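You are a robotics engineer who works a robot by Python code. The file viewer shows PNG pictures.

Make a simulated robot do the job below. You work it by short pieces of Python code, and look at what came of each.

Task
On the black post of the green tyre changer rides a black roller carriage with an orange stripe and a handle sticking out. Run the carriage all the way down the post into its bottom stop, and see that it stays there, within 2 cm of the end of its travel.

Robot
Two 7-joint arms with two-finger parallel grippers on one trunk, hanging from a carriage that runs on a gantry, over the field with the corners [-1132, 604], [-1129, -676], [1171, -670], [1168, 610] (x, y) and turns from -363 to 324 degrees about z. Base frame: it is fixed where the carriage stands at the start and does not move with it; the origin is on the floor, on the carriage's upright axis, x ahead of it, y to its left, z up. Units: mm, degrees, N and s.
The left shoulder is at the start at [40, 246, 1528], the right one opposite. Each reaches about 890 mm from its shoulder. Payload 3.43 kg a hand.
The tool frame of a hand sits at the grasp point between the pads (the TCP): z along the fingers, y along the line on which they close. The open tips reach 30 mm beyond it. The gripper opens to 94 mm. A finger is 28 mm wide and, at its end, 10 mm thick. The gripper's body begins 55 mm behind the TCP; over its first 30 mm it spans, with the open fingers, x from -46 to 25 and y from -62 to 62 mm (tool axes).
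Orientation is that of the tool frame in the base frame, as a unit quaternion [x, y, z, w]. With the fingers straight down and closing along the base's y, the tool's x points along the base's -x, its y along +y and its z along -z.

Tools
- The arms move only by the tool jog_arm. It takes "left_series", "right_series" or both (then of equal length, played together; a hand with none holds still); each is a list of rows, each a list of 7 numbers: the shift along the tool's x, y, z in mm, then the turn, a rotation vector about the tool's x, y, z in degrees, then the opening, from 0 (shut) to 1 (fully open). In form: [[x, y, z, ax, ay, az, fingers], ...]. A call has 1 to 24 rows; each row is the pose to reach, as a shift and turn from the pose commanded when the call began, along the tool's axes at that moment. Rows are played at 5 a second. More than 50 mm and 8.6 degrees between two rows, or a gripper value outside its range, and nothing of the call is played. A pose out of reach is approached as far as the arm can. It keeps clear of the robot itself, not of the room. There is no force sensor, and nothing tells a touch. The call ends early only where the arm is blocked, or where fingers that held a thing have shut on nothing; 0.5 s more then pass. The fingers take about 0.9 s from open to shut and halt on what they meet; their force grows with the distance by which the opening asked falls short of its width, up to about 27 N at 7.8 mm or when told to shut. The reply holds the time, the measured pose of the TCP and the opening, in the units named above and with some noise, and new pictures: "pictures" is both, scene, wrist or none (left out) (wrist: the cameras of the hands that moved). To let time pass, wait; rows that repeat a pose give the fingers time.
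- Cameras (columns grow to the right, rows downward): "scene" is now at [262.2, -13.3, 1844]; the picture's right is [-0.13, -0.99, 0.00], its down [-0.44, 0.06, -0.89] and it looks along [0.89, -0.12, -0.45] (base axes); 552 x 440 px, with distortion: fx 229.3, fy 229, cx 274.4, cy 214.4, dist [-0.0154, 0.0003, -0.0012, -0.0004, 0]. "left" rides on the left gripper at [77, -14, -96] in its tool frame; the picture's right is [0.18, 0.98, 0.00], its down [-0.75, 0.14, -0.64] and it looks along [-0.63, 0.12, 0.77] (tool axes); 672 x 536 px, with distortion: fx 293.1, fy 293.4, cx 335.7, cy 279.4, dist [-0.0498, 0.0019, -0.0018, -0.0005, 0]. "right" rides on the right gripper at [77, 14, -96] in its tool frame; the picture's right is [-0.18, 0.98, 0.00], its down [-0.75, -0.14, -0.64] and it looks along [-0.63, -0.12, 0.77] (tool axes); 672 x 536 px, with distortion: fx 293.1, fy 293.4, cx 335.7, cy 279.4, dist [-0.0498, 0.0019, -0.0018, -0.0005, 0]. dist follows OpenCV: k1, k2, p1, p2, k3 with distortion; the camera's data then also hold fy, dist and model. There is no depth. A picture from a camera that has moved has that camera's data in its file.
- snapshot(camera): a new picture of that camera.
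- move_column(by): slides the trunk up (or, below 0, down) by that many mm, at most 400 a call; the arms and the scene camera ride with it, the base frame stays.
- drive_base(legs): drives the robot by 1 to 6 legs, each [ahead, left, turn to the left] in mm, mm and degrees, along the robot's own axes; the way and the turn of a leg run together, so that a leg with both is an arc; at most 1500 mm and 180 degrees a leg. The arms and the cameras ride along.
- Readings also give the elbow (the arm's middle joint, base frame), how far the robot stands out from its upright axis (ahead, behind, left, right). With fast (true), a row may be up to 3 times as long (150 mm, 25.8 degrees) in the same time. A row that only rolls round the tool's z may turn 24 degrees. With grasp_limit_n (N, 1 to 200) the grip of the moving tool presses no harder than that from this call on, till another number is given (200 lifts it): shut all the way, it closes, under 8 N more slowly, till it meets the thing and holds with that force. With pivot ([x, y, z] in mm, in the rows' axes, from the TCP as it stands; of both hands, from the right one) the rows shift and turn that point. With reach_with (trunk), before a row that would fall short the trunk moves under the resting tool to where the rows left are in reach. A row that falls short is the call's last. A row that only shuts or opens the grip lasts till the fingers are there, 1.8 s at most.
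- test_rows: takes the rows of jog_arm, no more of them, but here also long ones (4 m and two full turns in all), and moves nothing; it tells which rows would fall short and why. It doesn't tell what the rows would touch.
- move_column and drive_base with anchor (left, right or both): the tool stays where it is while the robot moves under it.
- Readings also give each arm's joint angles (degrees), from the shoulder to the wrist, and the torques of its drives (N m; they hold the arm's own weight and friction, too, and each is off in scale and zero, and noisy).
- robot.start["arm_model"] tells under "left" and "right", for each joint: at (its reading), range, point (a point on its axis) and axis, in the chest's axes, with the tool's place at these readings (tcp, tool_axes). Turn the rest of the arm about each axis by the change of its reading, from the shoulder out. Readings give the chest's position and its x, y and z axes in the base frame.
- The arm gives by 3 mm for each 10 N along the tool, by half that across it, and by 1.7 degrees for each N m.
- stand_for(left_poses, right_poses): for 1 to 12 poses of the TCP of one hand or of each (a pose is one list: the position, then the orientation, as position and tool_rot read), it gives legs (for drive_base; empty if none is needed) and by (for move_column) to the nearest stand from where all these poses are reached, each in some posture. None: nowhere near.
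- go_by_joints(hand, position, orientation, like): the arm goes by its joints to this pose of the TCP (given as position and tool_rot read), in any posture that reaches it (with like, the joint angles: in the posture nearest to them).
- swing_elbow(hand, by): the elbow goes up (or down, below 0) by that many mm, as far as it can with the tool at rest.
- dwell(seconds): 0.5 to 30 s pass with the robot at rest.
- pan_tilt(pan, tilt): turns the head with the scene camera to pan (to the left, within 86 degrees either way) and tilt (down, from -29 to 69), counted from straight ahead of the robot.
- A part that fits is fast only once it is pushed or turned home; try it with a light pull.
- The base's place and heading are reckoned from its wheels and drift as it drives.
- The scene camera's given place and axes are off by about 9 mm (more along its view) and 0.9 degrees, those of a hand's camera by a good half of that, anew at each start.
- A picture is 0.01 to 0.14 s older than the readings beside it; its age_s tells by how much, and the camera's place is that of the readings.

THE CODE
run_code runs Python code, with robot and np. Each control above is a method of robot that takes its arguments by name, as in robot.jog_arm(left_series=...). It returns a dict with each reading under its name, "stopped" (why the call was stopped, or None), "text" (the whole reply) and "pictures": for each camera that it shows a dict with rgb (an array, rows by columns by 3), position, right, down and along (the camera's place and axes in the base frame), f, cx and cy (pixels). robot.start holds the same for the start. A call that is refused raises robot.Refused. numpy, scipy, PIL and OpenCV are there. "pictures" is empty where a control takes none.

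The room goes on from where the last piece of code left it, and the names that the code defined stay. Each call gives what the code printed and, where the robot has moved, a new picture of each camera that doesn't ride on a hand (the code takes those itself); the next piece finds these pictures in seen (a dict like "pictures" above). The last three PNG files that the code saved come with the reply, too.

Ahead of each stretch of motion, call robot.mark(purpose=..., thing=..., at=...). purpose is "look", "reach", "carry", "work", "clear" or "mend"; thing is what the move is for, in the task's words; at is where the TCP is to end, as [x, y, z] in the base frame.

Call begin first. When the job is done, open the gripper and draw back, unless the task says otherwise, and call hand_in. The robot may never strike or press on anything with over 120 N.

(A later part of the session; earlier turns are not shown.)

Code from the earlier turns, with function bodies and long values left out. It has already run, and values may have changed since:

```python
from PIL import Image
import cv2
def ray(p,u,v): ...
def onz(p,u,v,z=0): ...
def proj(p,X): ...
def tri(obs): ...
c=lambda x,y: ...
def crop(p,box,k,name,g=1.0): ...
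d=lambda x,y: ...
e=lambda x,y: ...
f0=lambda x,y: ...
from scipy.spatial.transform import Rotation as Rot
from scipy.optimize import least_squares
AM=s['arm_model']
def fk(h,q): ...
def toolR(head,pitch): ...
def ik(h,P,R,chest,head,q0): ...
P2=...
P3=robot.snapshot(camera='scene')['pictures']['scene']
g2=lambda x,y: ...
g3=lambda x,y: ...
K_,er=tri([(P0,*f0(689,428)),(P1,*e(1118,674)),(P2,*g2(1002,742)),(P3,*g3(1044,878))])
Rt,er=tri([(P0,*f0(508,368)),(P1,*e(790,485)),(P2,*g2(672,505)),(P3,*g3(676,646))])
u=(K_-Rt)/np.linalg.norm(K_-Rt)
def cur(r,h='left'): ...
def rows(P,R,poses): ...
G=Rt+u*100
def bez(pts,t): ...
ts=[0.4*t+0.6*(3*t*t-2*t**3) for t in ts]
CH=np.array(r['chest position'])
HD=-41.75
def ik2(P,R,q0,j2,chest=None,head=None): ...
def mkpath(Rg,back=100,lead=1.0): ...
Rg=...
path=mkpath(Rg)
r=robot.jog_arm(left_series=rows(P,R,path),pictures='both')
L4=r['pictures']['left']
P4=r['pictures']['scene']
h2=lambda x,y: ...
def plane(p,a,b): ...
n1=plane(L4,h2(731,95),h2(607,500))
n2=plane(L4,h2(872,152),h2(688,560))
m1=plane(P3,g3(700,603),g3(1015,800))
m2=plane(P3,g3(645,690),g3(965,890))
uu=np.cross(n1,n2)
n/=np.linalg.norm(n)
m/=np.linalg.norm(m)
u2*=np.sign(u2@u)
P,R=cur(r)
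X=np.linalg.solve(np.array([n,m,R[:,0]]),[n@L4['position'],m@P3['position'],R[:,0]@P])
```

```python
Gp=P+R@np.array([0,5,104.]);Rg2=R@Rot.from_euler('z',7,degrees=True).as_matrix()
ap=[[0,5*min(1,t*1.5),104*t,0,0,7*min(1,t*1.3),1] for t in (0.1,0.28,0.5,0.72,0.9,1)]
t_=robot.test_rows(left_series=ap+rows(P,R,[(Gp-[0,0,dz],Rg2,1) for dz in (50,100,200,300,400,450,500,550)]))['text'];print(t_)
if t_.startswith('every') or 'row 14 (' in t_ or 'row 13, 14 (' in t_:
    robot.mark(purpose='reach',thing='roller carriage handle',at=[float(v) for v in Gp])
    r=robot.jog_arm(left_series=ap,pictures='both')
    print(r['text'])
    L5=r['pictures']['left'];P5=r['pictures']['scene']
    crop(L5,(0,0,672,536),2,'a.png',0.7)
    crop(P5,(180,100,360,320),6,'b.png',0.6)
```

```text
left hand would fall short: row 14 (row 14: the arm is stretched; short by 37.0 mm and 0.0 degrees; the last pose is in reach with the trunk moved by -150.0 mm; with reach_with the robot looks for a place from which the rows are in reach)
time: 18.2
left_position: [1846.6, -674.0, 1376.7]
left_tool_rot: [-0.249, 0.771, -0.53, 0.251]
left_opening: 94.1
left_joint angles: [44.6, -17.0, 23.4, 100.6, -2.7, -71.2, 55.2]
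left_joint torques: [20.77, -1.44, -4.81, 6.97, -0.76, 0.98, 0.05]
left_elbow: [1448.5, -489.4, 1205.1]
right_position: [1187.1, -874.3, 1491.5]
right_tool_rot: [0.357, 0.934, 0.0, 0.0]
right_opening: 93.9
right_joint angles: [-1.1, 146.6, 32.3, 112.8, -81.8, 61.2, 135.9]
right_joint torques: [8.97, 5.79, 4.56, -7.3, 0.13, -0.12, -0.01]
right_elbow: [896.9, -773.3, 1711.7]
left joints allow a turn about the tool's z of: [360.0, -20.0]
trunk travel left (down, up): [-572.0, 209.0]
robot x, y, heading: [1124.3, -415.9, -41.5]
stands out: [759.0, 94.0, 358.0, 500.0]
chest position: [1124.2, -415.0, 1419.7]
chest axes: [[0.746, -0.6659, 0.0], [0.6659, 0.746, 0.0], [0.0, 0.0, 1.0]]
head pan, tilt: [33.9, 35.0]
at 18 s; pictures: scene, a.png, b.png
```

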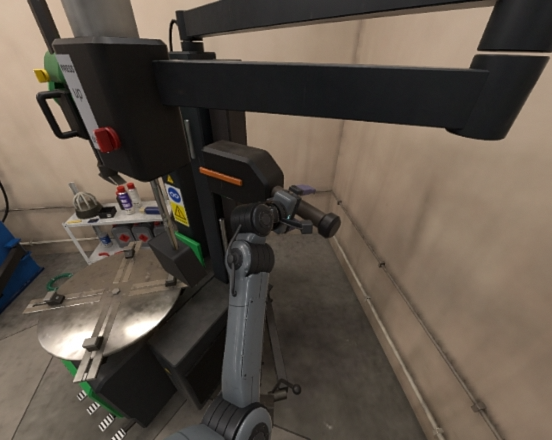

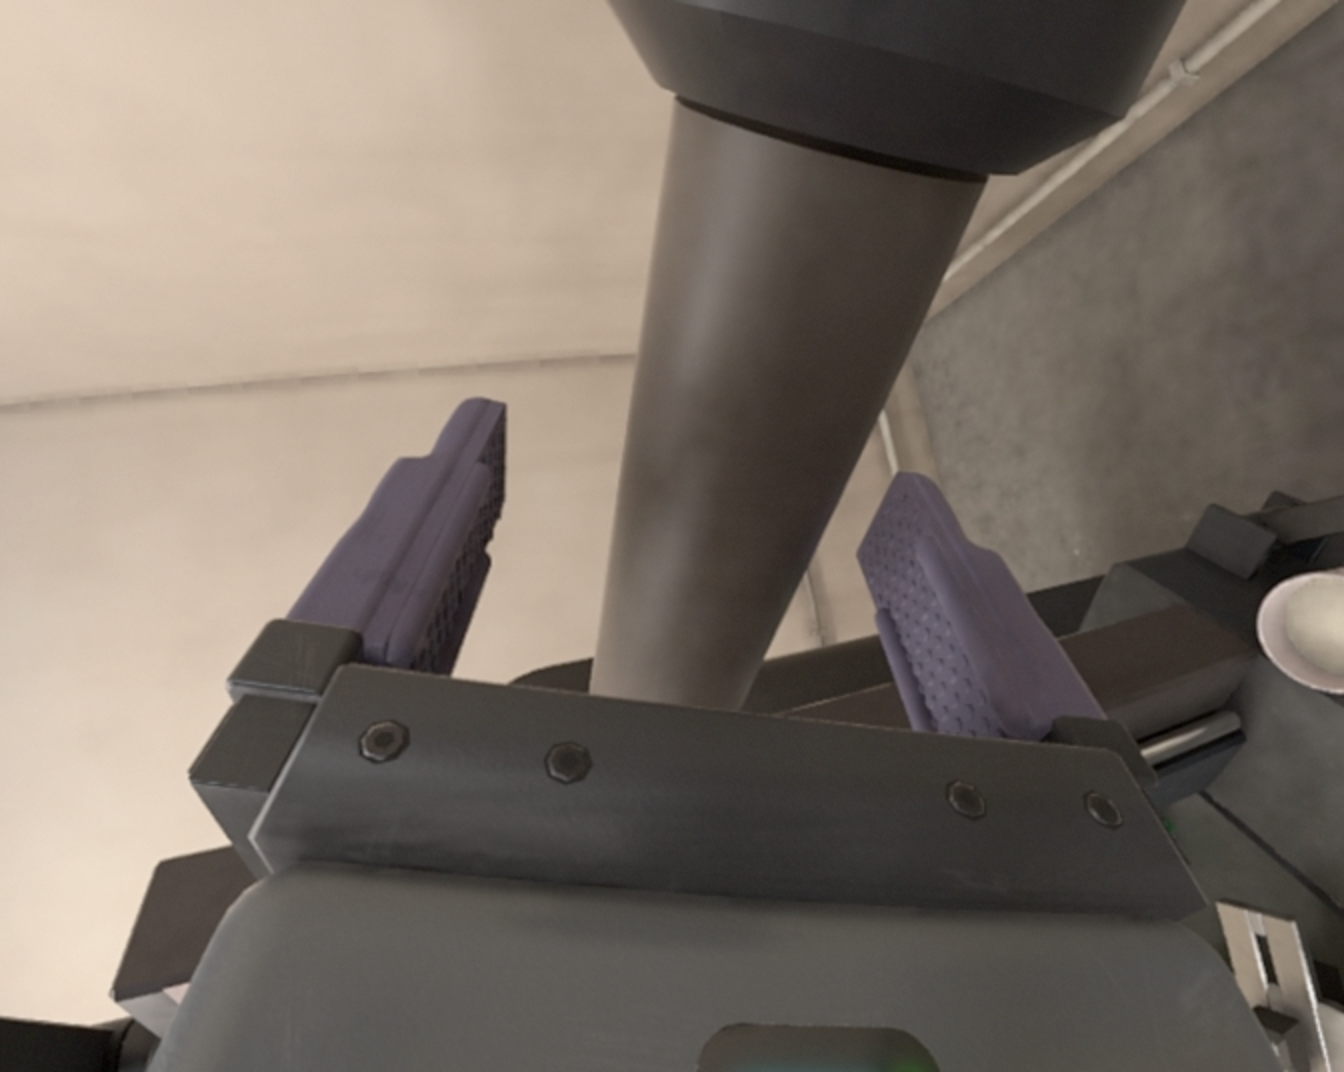

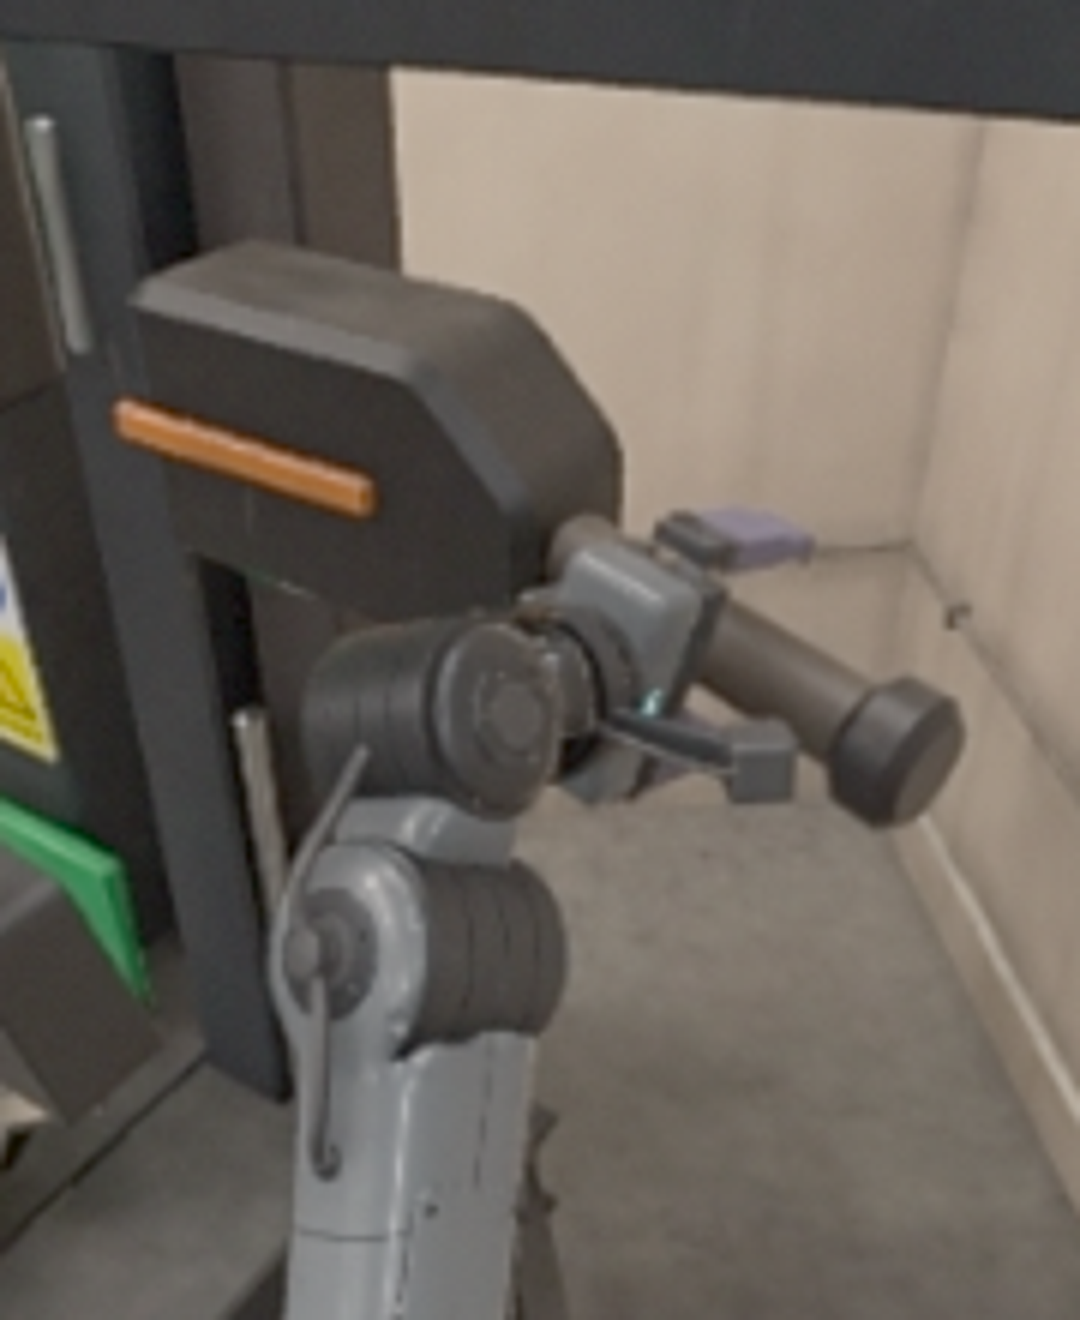

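```python
k1=plane(L5,h2(676,97),h2(590,692));k2=plane(L5,h2(988,178),h2(742,708))
P,R=cur(r)
A=[];b=[]
for nn,cam,sg in ((n1,L4,1),(n2,L4,-1),(k1,L5,1),(k2,L5,-1)):
    A.append([nn@R[:,1],nn@R[:,2],sg]);b.append(nn@(cam['position']-P))
sol=np.linalg.lstsq(np.array(A),np.array(b),rcond=None)[0];print('y,z,r',sol)
uu=np.cross(k1,k2);print(100*R.T@uu/np.linalg.norm(uu))
free=r
def wrench(r,tau0):
    q=r['left_joint angles'];p,_,pts,axs=fk('left',q)
    J=np.array([np.cross(a,(p-c_)/1000) for a,c_ in zip(axs,pts)])
    C=np.array(r['chest axes']).T
    dt=np.array(r['left_joint torques'])-tau0
    return C@np.linalg.lstsq(J,dt,rcond=None)[0],J@C.T
print(wrench(r,np.zeros(7))[1]*100)
if abs(sol[1])<14:
    robot.mark(purpose='reach',thing='roller carriage handle',at=[float(v) for v in P])
    r=robot.jog_arm(left_series=[[0,1.5,0,0,0,0,0]],pictures='wrist')
    print(r['text']);print(wrench(r,np.array(free['left_joint torques']))[0])
    L6=r['pictures']['left'];crop(L6,(0,0,672,536),1,'a.png',0.7)
```

```text
y,z,r [ 8.4  5.3 21.4]
[-99.8   1.1   5.9]
[[  3.2  -2.9  67.2]
 [ 31.3  39.4   3. ]
 [ 25.5  34.7 -22.4]
 [ -3.5  27.5  38.2]
 [  7.6   9.9  -6.1]
 [ 10.    2.2  16. ]
 [ -0.    0.   -0. ]]
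time: 19.4
left_position: [1846.8, -673.9, 1373.1]
left_tool_rot: [-0.25, 0.769, -0.533, 0.251]
left_opening: 47.1
left_joint angles: [44.1, -16.6, 23.4, 100.7, -4.4, -70.9, 57.0]
left_joint torques: [21.24, -0.87, -4.86, 6.96, -0.5, 1.01, 0.03]
left_elbow: [1444.8, -486.5, 1199.3]
right_position: [1187.1, -874.3, 1491.2]
right_tool_rot: [0.356, 0.934, 0.0, 0.0]
right_opening: 93.9
right_joint angles: [-1.2, 146.5, 32.3, 112.8, -81.8, 61.2, 135.9]
right_joint torques: [9.72, 6.25, 4.24, -7.69, 0.03, -0.02, -0.03]
right_elbow: [896.9, -773.3, 1711.7]
left joints allow a turn about the tool's z of: [360.0, -20.0]
trunk travel left (down, up): [-572.0, 209.0]
robot x, y, heading: [1124.3, -415.9, -41.5]
stands out: [752.0, 94.0, 358.0, 500.0]
chest position: [1124.2, -415.0, 1419.7]
chest axes: [[0.746, -0.6659, 0.0], [0.6659, 0.746, -0.0001], [0.0, 0.0, 1.0]]
head pan, tilt: [33.9, 35.0]
[ 1.7 -0.4  0.6]
at 19 s; pictures: scene, a.png
```

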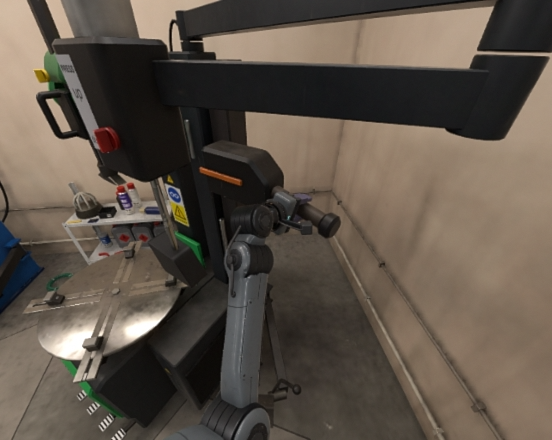

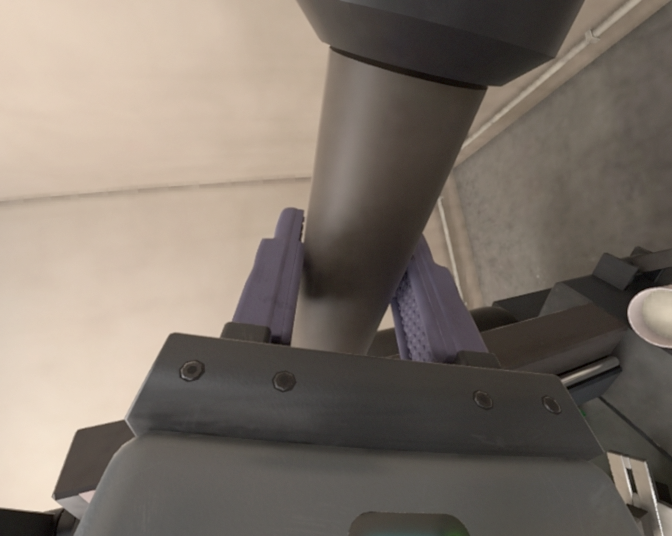

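```python
RC=cur(free)[1];Z0=r['left_position'][2];cmd=0
def down(steps,pics='both'):
    global r,cmd
    cs=np.cumsum(steps);Pn=np.array(r['left_position'])
    robot.mark(purpose='work',thing='roller carriage',at=[float(Pn[0]),float(Pn[1]),float(Pn[2]-cs[-1])])
    r=robot.jog_arm(left_series=[[float(v) for v in RC.T@np.array([0,0,-c_])]+[0,0,0,0] for c_ in cs],pictures=pics)
    cmd+=cs[-1]
    print('\n'.join(l for l in r['text'].split('\n') if not l.startswith(('right','chest axes','head','stands','robot'))))
    print('stopped',r['stopped'],'cmd',cmd,'moved',Z0-r['left_position'][2],'J z',wrench(r,np.zeros(7))[1][:,2]*100)
    crop(r['pictures']['left'],(0,0,672,536),1,'a.png',0.7)
    crop(r['pictures']['scene'],(170,120,370,400),4,'b.png',0.6)
down([2,4,5]+[6]*20+[4])
```

```text
time: 24.6
left_position: [1847.0, -673.9, 1246.9]
left_tool_rot: [-0.251, 0.763, -0.539, 0.253]
left_opening: 46.9
left_joint angles: [28.8, -9.4, 20.7, 97.3, -20.5, -52.9, 76.7]
left_joint torques: [9.72, 0.06, -1.59, 1.37, 0.28, -1.62, -0.24]
left_elbow: [1427.2, -412.7, 1142.5]
left joints allow a turn about the tool's z of: [360.0, -20.0]
trunk travel left (down, up): [-572.0, 209.0]
chest position: [1124.7, -414.9, 1419.9]
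stopped None cmd 135 moved 126.19999999999982 J z [ 67.1   3.7 -12.9  46.7  -2.1  18.1  -0. ]
at 25 s; pictures: scene, a.png, b.png
```

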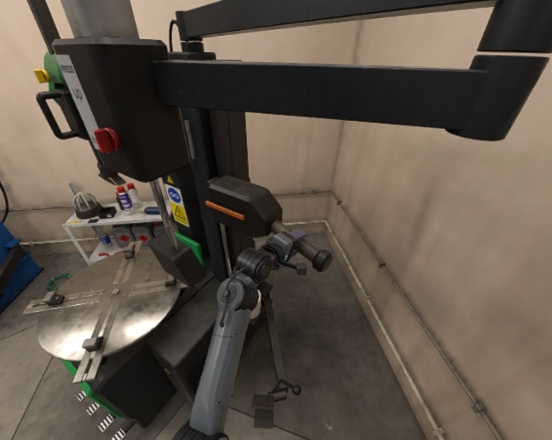

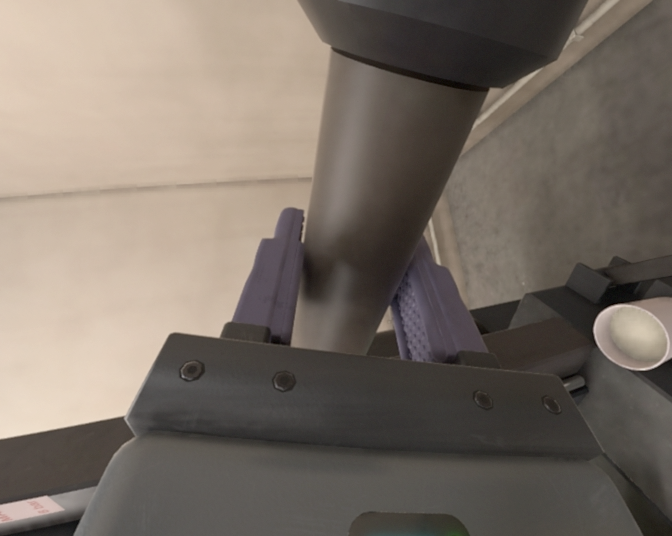

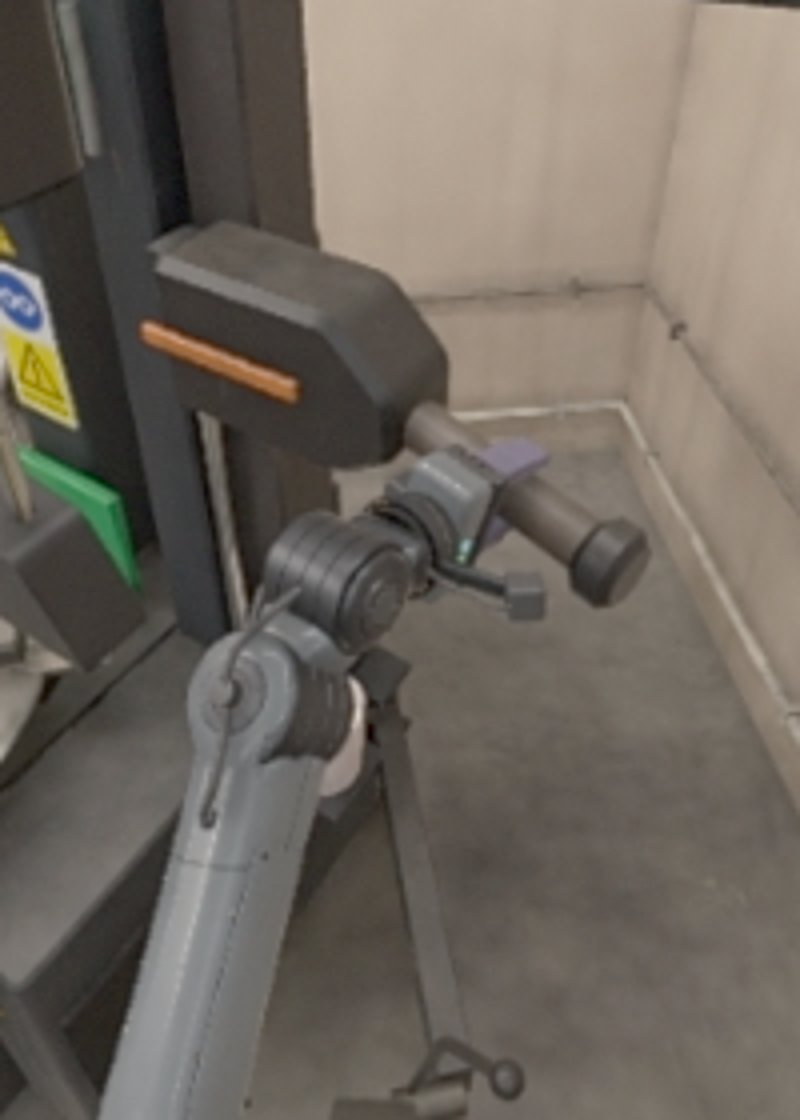

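```python
down([4]+[6]*22+[4])
```

```text
time: 29.7
left_position: [1846.3, -673.2, 1108.1]
left_tool_rot: [-0.251, 0.762, -0.541, 0.253]
left_opening: 46.9
left_joint angles: [21.2, -9.1, 22.5, 84.7, -20.2, -33.5, 71.7]
left_joint torques: [9.19, 0.09, -1.71, 1.72, 0.13, -1.53, -0.28]
left_elbow: [1400.2, -384.1, 1116.7]
left joints allow a turn about the tool's z of: [360.0, -20.0]
trunk travel left (down, up): [-572.0, 209.0]
chest position: [1124.5, -414.6, 1419.9]
stopped None cmd 275 moved 265.0 J z [ 67.2   3.8 -12.   50.2  -4.5  17.8   0. ]
at 30 s; pictures: scene, a.png, b.png
```

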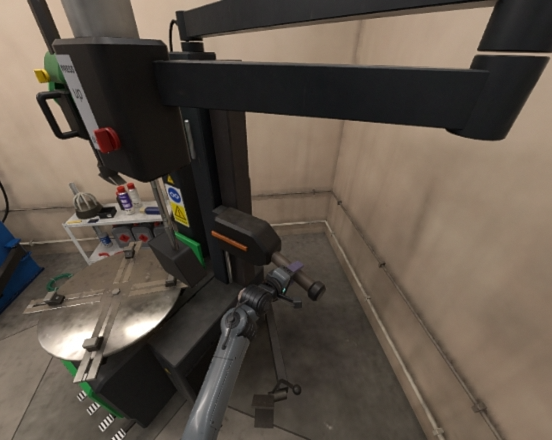

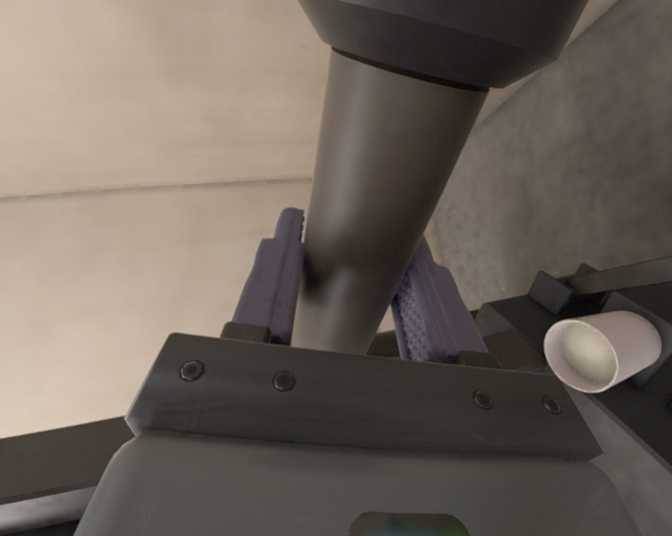

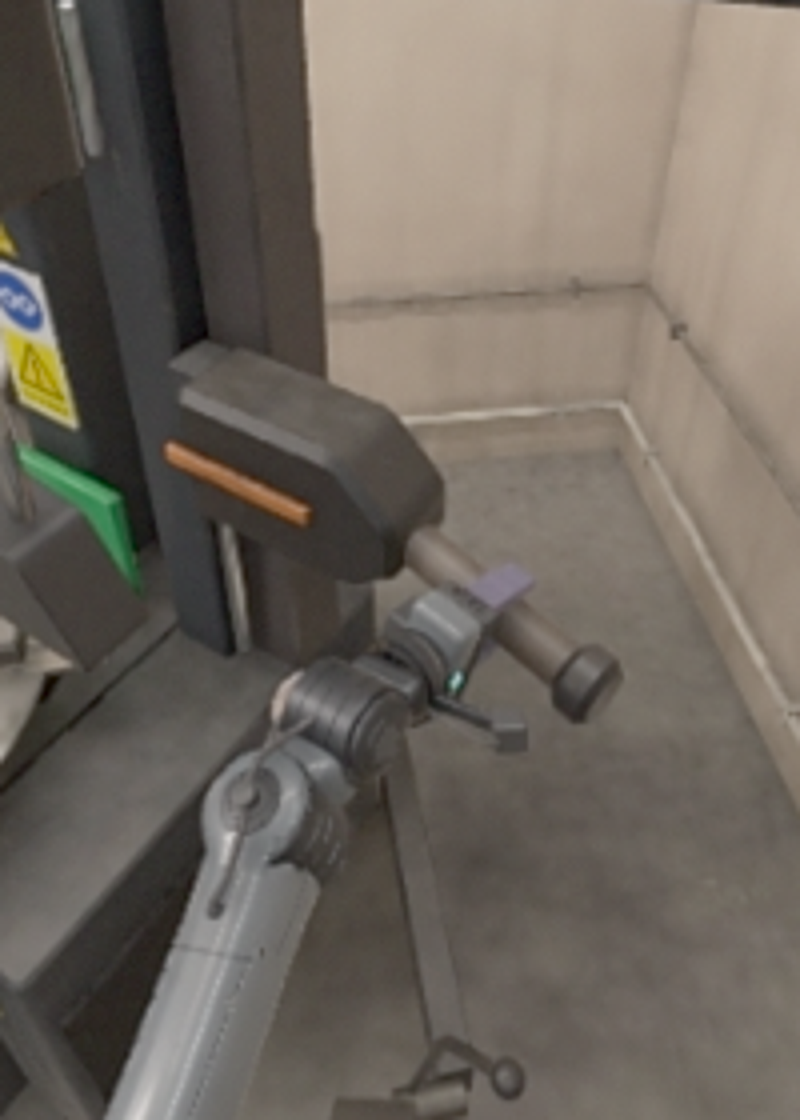

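```python
down([4]+[6]*22+[4])
```

```text
time: 34.9
left_position: [1847.8, -674.5, 973.5]
left_tool_rot: [-0.251, 0.761, -0.543, 0.251]
left_opening: 46.9
left_joint angles: [21.7, -5.5, 24.1, 61.1, -20.6, -11.8, 66.2]
left_joint torques: [3.77, 0.88, -0.29, -3.81, 2.04, -3.42, -0.42]
left_elbow: [1417.5, -372.9, 1116.7]
left joints allow a turn about the tool's z of: [360.0, -80.0]
trunk travel left (down, up): [-572.0, 209.0]
chest position: [1124.5, -414.4, 1420.1]
stopped None cmd 415 moved 399.5999999999999 J z [67.2  3.8 -7.9 49.4 -7.4 17.4  0. ]
at 35 s; pictures: scene, a.png, b.png
```

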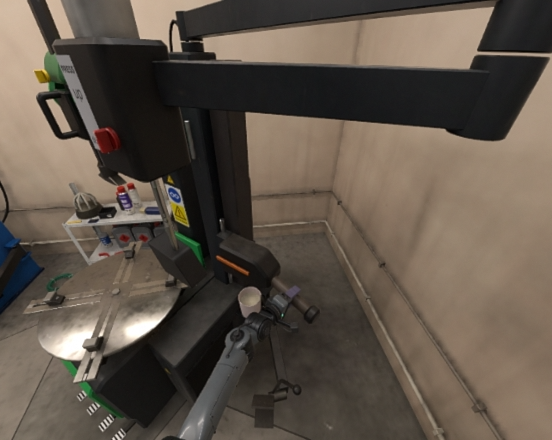

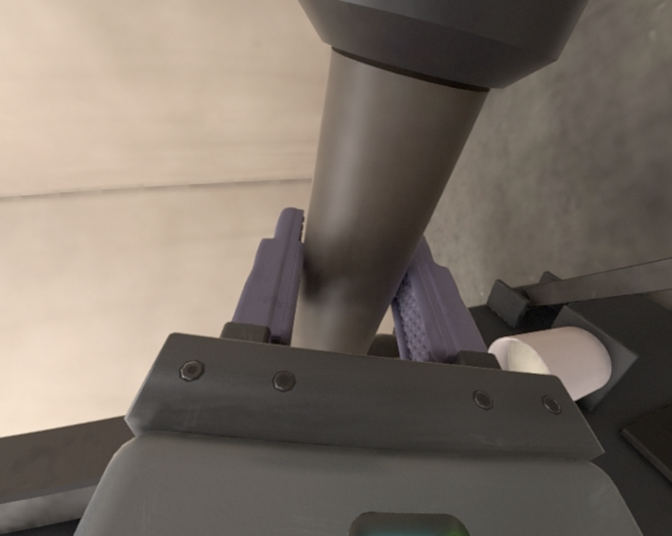

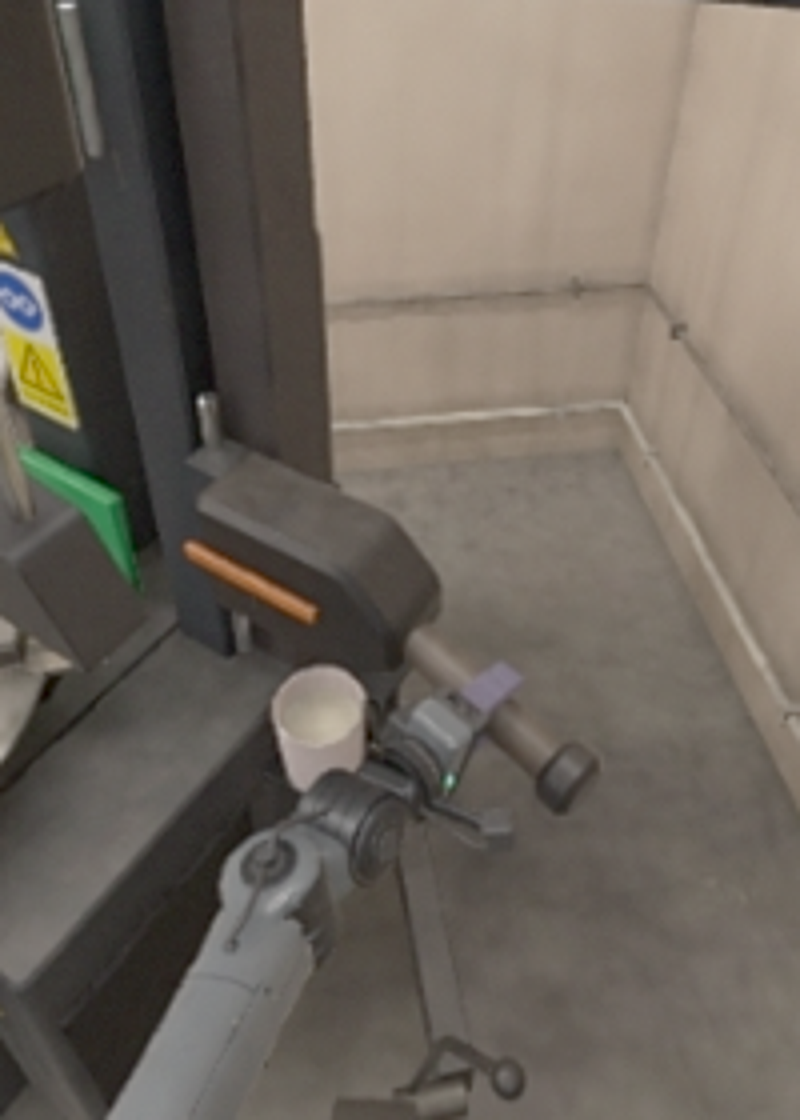

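```python
down([2.5]*4)
```

```text
time: 36.1
left_position: [1848.3, -676.3, 972.2]
left_tool_rot: [-0.247, 0.755, -0.551, 0.254]
left_opening: 47.1
left_joint angles: [22.1, -5.1, 24.3, 59.5, -21.5, -9.8, 66.1]
left_joint torques: [-6.24, 1.67, 1.62, -11.05, 3.78, -6.22, -0.6]
left_elbow: [1421.3, -369.3, 1117.8]
left joints allow a turn about the tool's z of: [360.0, -100.0]
trunk travel left (down, up): [-572.0, 209.0]
chest position: [1124.5, -413.8, 1419.1]
stopped None cmd 425.0 moved 400.89999999999986 J z [67.4  3.7 -7.4 49.2 -7.6 17.5  0. ]
at 36 s; pictures: scene, a.png, b.png
```

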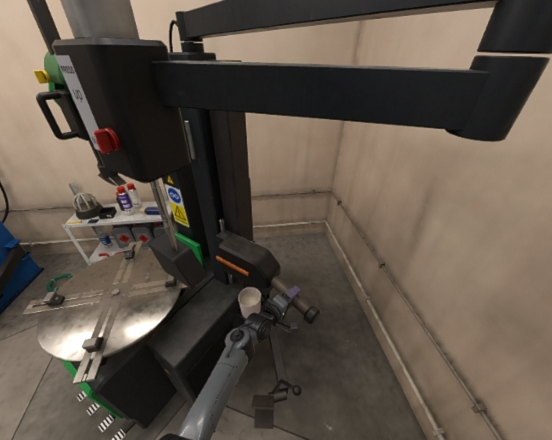

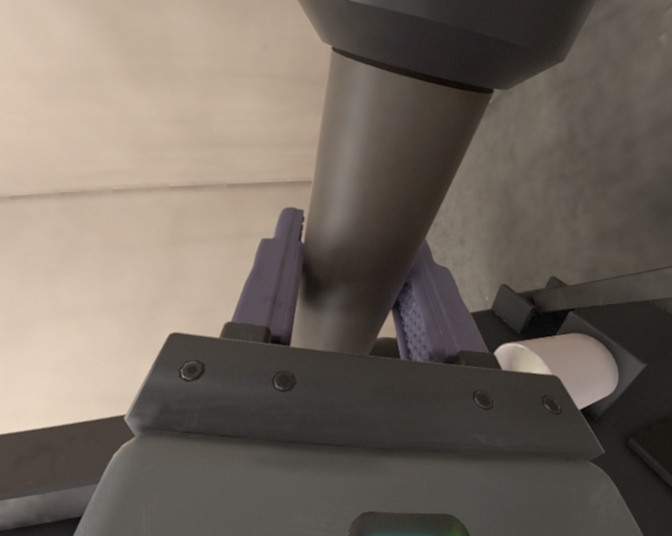

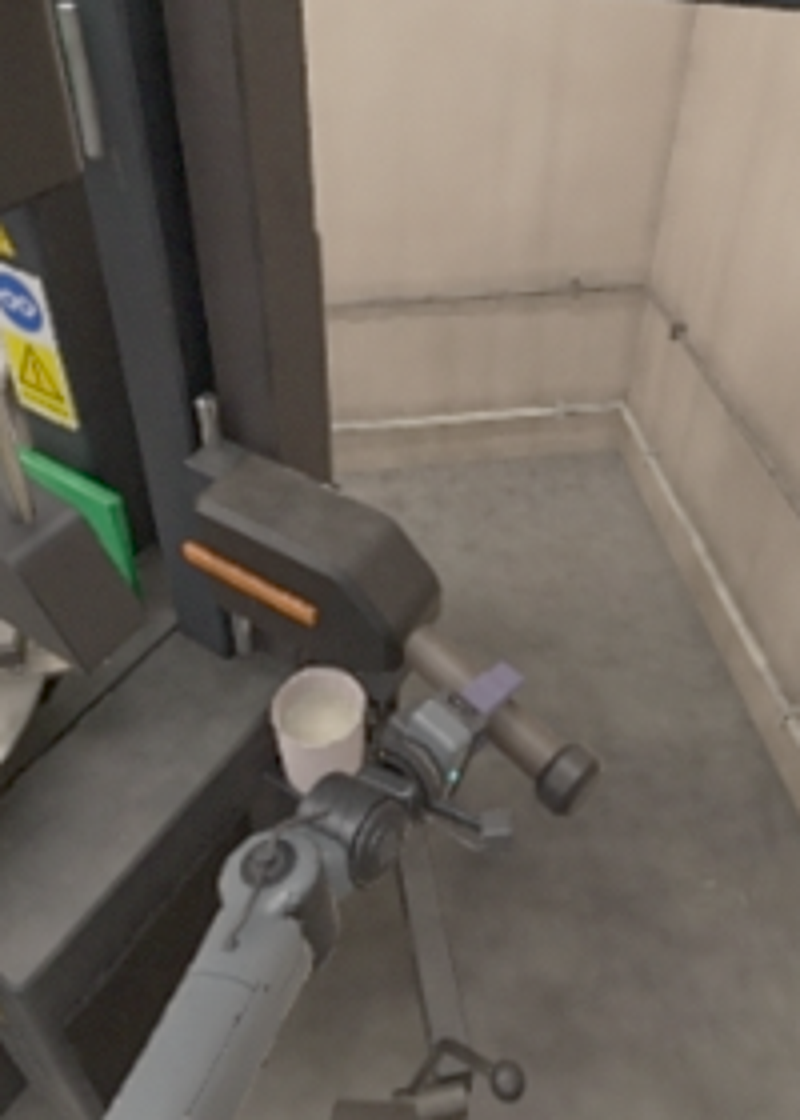

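```python
Pstop=r['pictures']['scene']
def stripe(p):
    a=p['rgb'].astype(float)[235:290,205:260];w=np.clip(a[...,0]-a[...,2]-45,0,None)*(a[...,1]<0.7*a[...,0])
    yy,xx=np.mgrid[235:290,205:260];return round((w*xx).sum()/w.sum(),2),round((w*yy).sum()/w.sum(),2)
robot.mark(purpose='clear',thing='roller carriage handle',at=[1847,-674,973])
r=robot.jog_arm(left_series=[[float(v) for v in RC.T@np.array([0,0,c_])]+[0,0,0,1] for c_ in (6,13,19,22,23)],pictures='both')
print(r['text'])
print(stripe(Pstop),stripe(r['pictures']['scene']))
crop(r['pictures']['left'],(0,0,672,536),1,'a.png',0.7)
crop(r['pictures']['scene'],(170,120,370,400),4,'b.png',0.6)
crop(robot.snapshot(camera='right')['pictures']['right'],(0,0,672,536),2,'c.png',0.6)
P,R=cur(r)
back=[[0,0,-z_,0,0,0,1] for z_ in (12,35,65,95,120,135)]
print(robot.test_rows(left_series=back)['text'])
```

```text
time: 37.6
left_position: [1845.7, -673.8, 972.2]
left_tool_rot: [-0.25, 0.77, -0.531, 0.25]
left_opening: 93.9
left_joint angles: [21.7, -5.6, 23.8, 61.8, -19.8, -14.0, 65.9]
left_joint torques: [17.88, 0.77, -1.93, 9.43, -0.58, 1.08, -0.01]
left_elbow: [1418.1, -375.6, 1115.4]
right_position: [1187.6, -873.6, 1492.8]
right_tool_rot: [0.356, 0.934, 0.0, 0.0]
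right_opening: 93.9
right_joint angles: [-1.1, 146.6, 32.3, 112.7, -81.9, 61.3, 135.8]
right_joint torques: [9.18, 5.54, 4.29, -7.36, 0.09, -0.08, 0.01]
right_elbow: [897.0, -774.4, 1711.7]
left joints allow a turn about the tool's z of: [360.0, -60.0]
trunk travel left (down, up): [-572.0, 209.0]
robot x, y, heading: [1124.3, -415.9, -41.5]
stands out: [759.0, 94.0, 357.0, 500.0]
chest position: [1124.1, -415.0, 1419.1]
chest axes: [[0.746, -0.6659, 0.0], [0.6659, 0.746, 0.0], [0.0, 0.0, 1.0]]
head pan, tilt: [33.9, 35.0]
(np.float64(231.89), np.float64(265.31)) (np.float64(233.22), np.float64(265.32))
every row is in reach
at 38 s; pictures: scene, a.png, b.png, c.png
```

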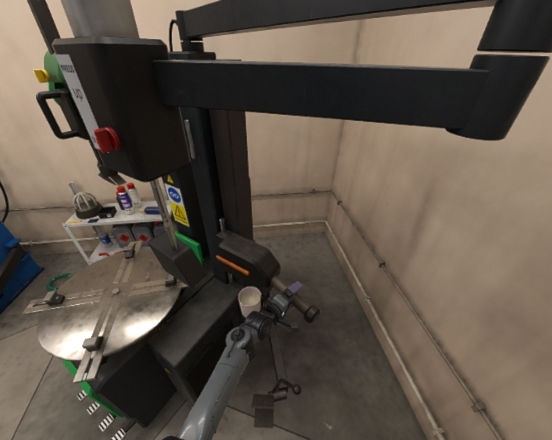

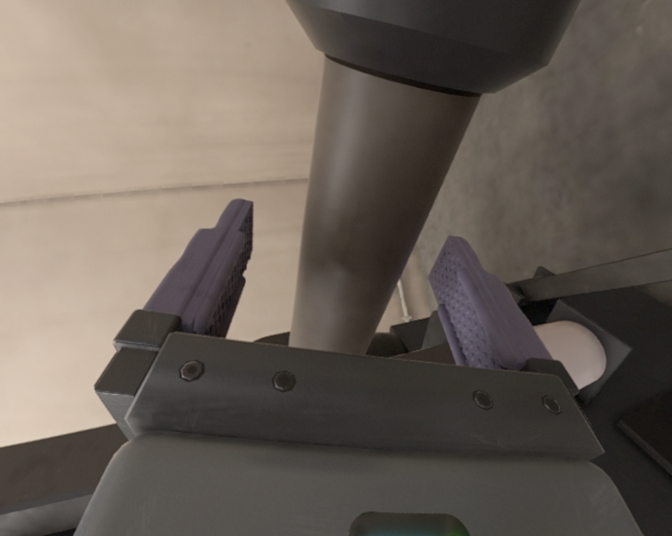

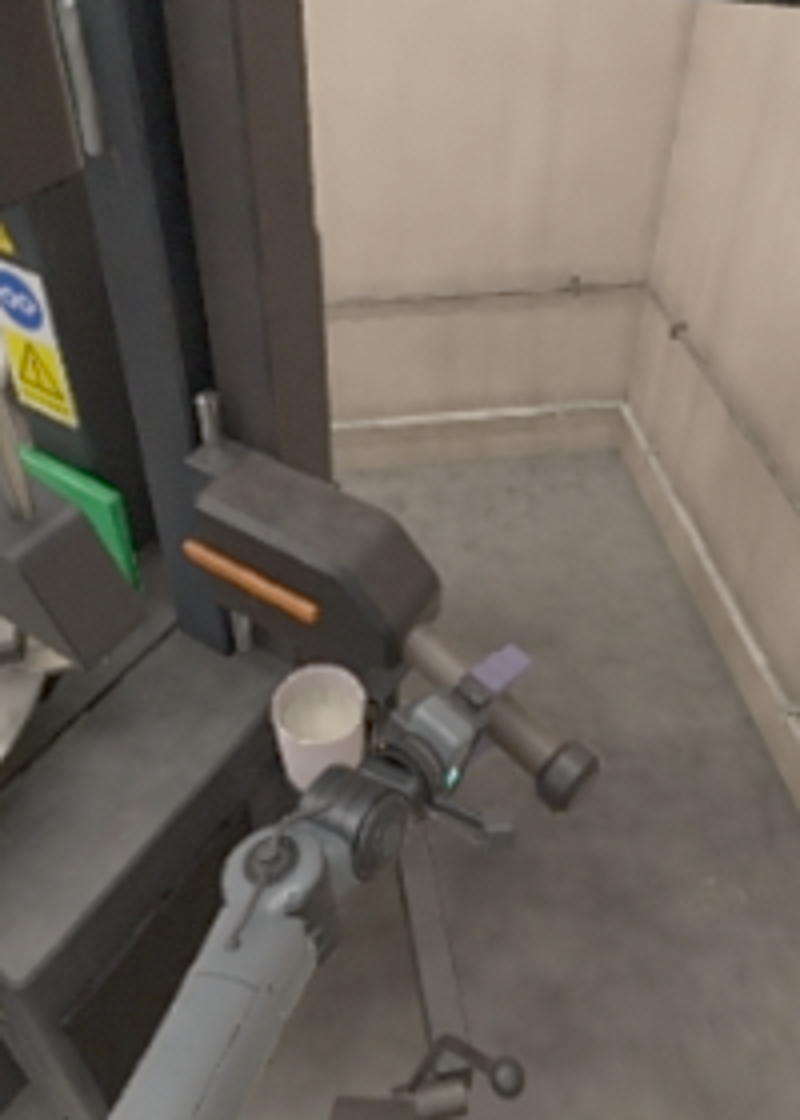

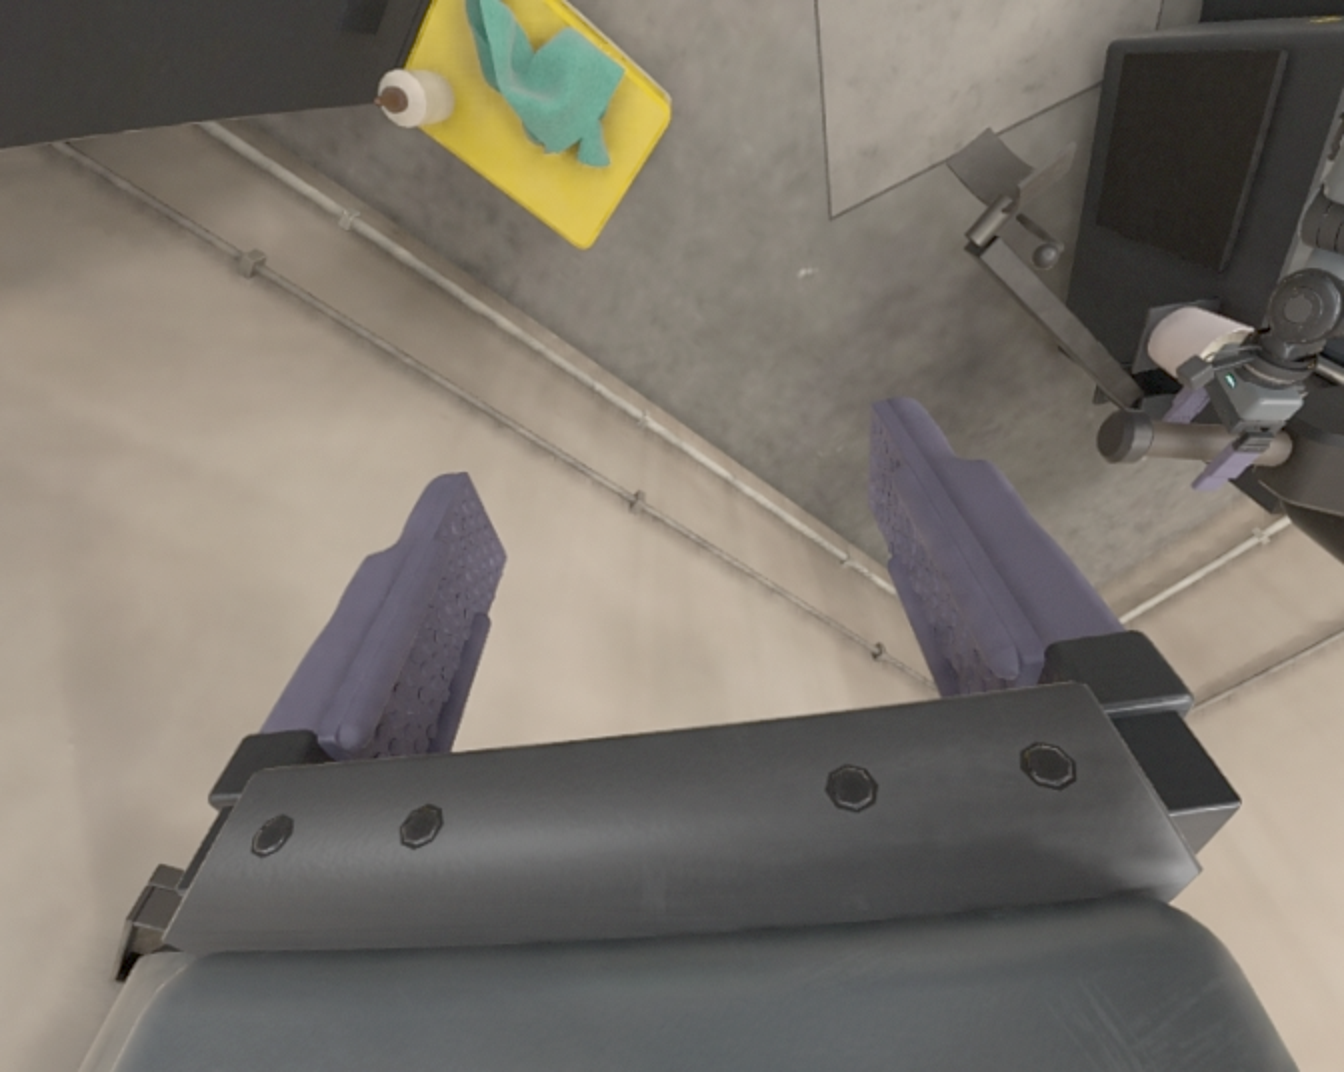

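```python
robot.mark(purpose='clear',thing='roller carriage handle',at=[float(v) for v in P-135*R[:,2]])
r=robot.jog_arm(left_series=back,pictures='both')
print(r['stopped'],r['left_position'],r['left_opening'],r['left_joint torques'])
A1=r['pictures']['left'];S1=r['pictures']['scene']
robot.dwell(seconds=2)
A2=robot.snapshot(camera='left')['pictures']['left'];S2=robot.snapshot(camera='scene')['pictures']['scene']
print(stripe(Pstop),stripe(S1),stripe(S2))
gy=lambda p:cv2.cvtColor(p['rgb'],cv2.COLOR_RGB2GRAY).astype(np.float32)[0:200,290:500]
print(cv2.phaseCorrelate(gy(A1),gy(A2)))
Image.fromarray(np.hstack([A1['rgb'],A2['rgb']])).save('a.png')
Image.fromarray(np.hstack([P3['rgb'],S2['rgb']])).resize((1656,660),Image.BICUBIC).save('b.png')
```

```text
None [1759.3, -580.1, 1014.1] 93.9 [10.3, 0.34, -1.46, 9.57, -0.3, 1.09, 0.03]
(np.float64(231.89), np.float64(265.31)) (np.float64(233.43), np.float64(265.32)) (np.float64(233.51), np.float64(265.37))
((-0.07841512319399158, 0.5374928559003394), 0.9933950350019667)
at 41 s; pictures: scene, a.png, b.png
```

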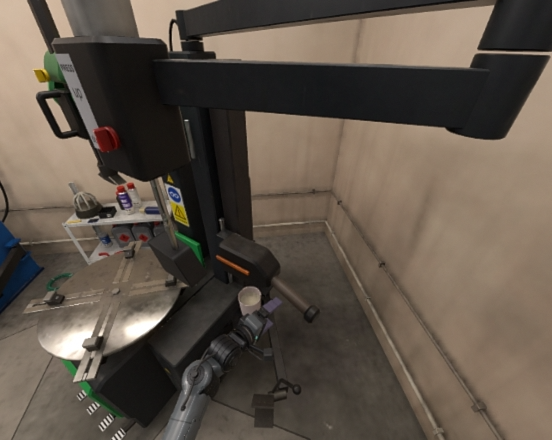

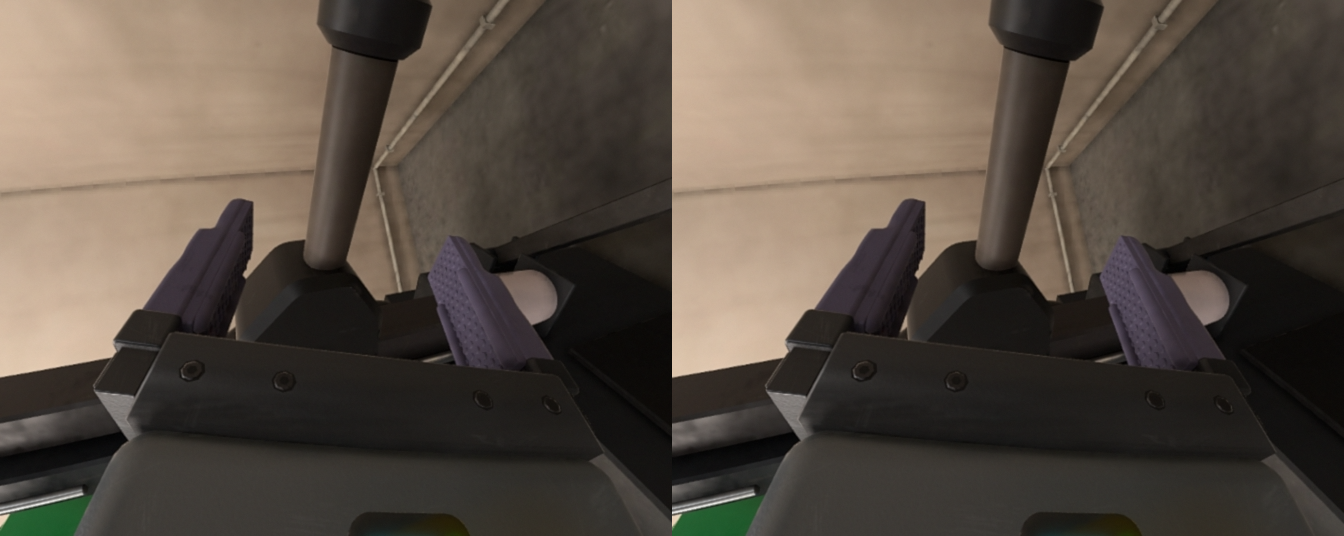

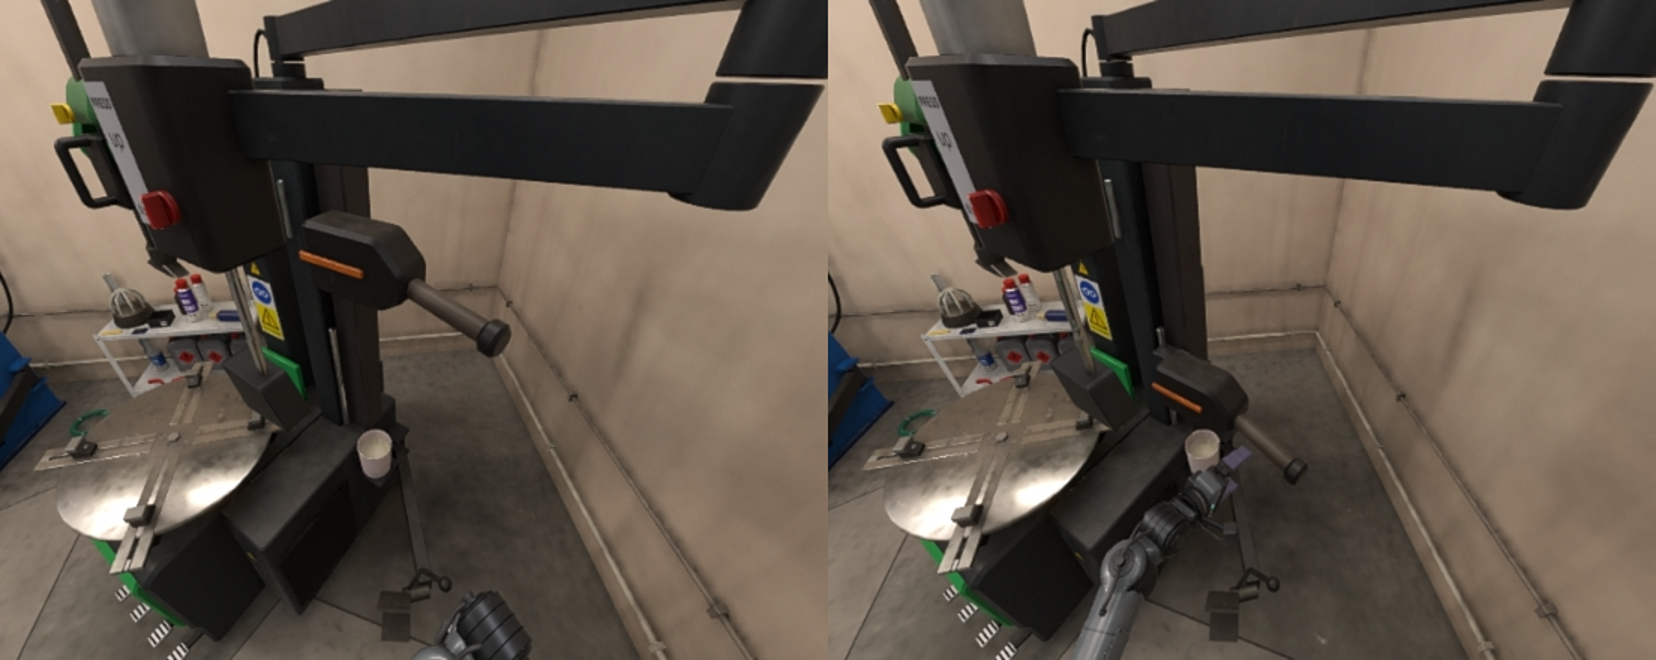

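Request:
hand_in()

```text
Handed in.
```

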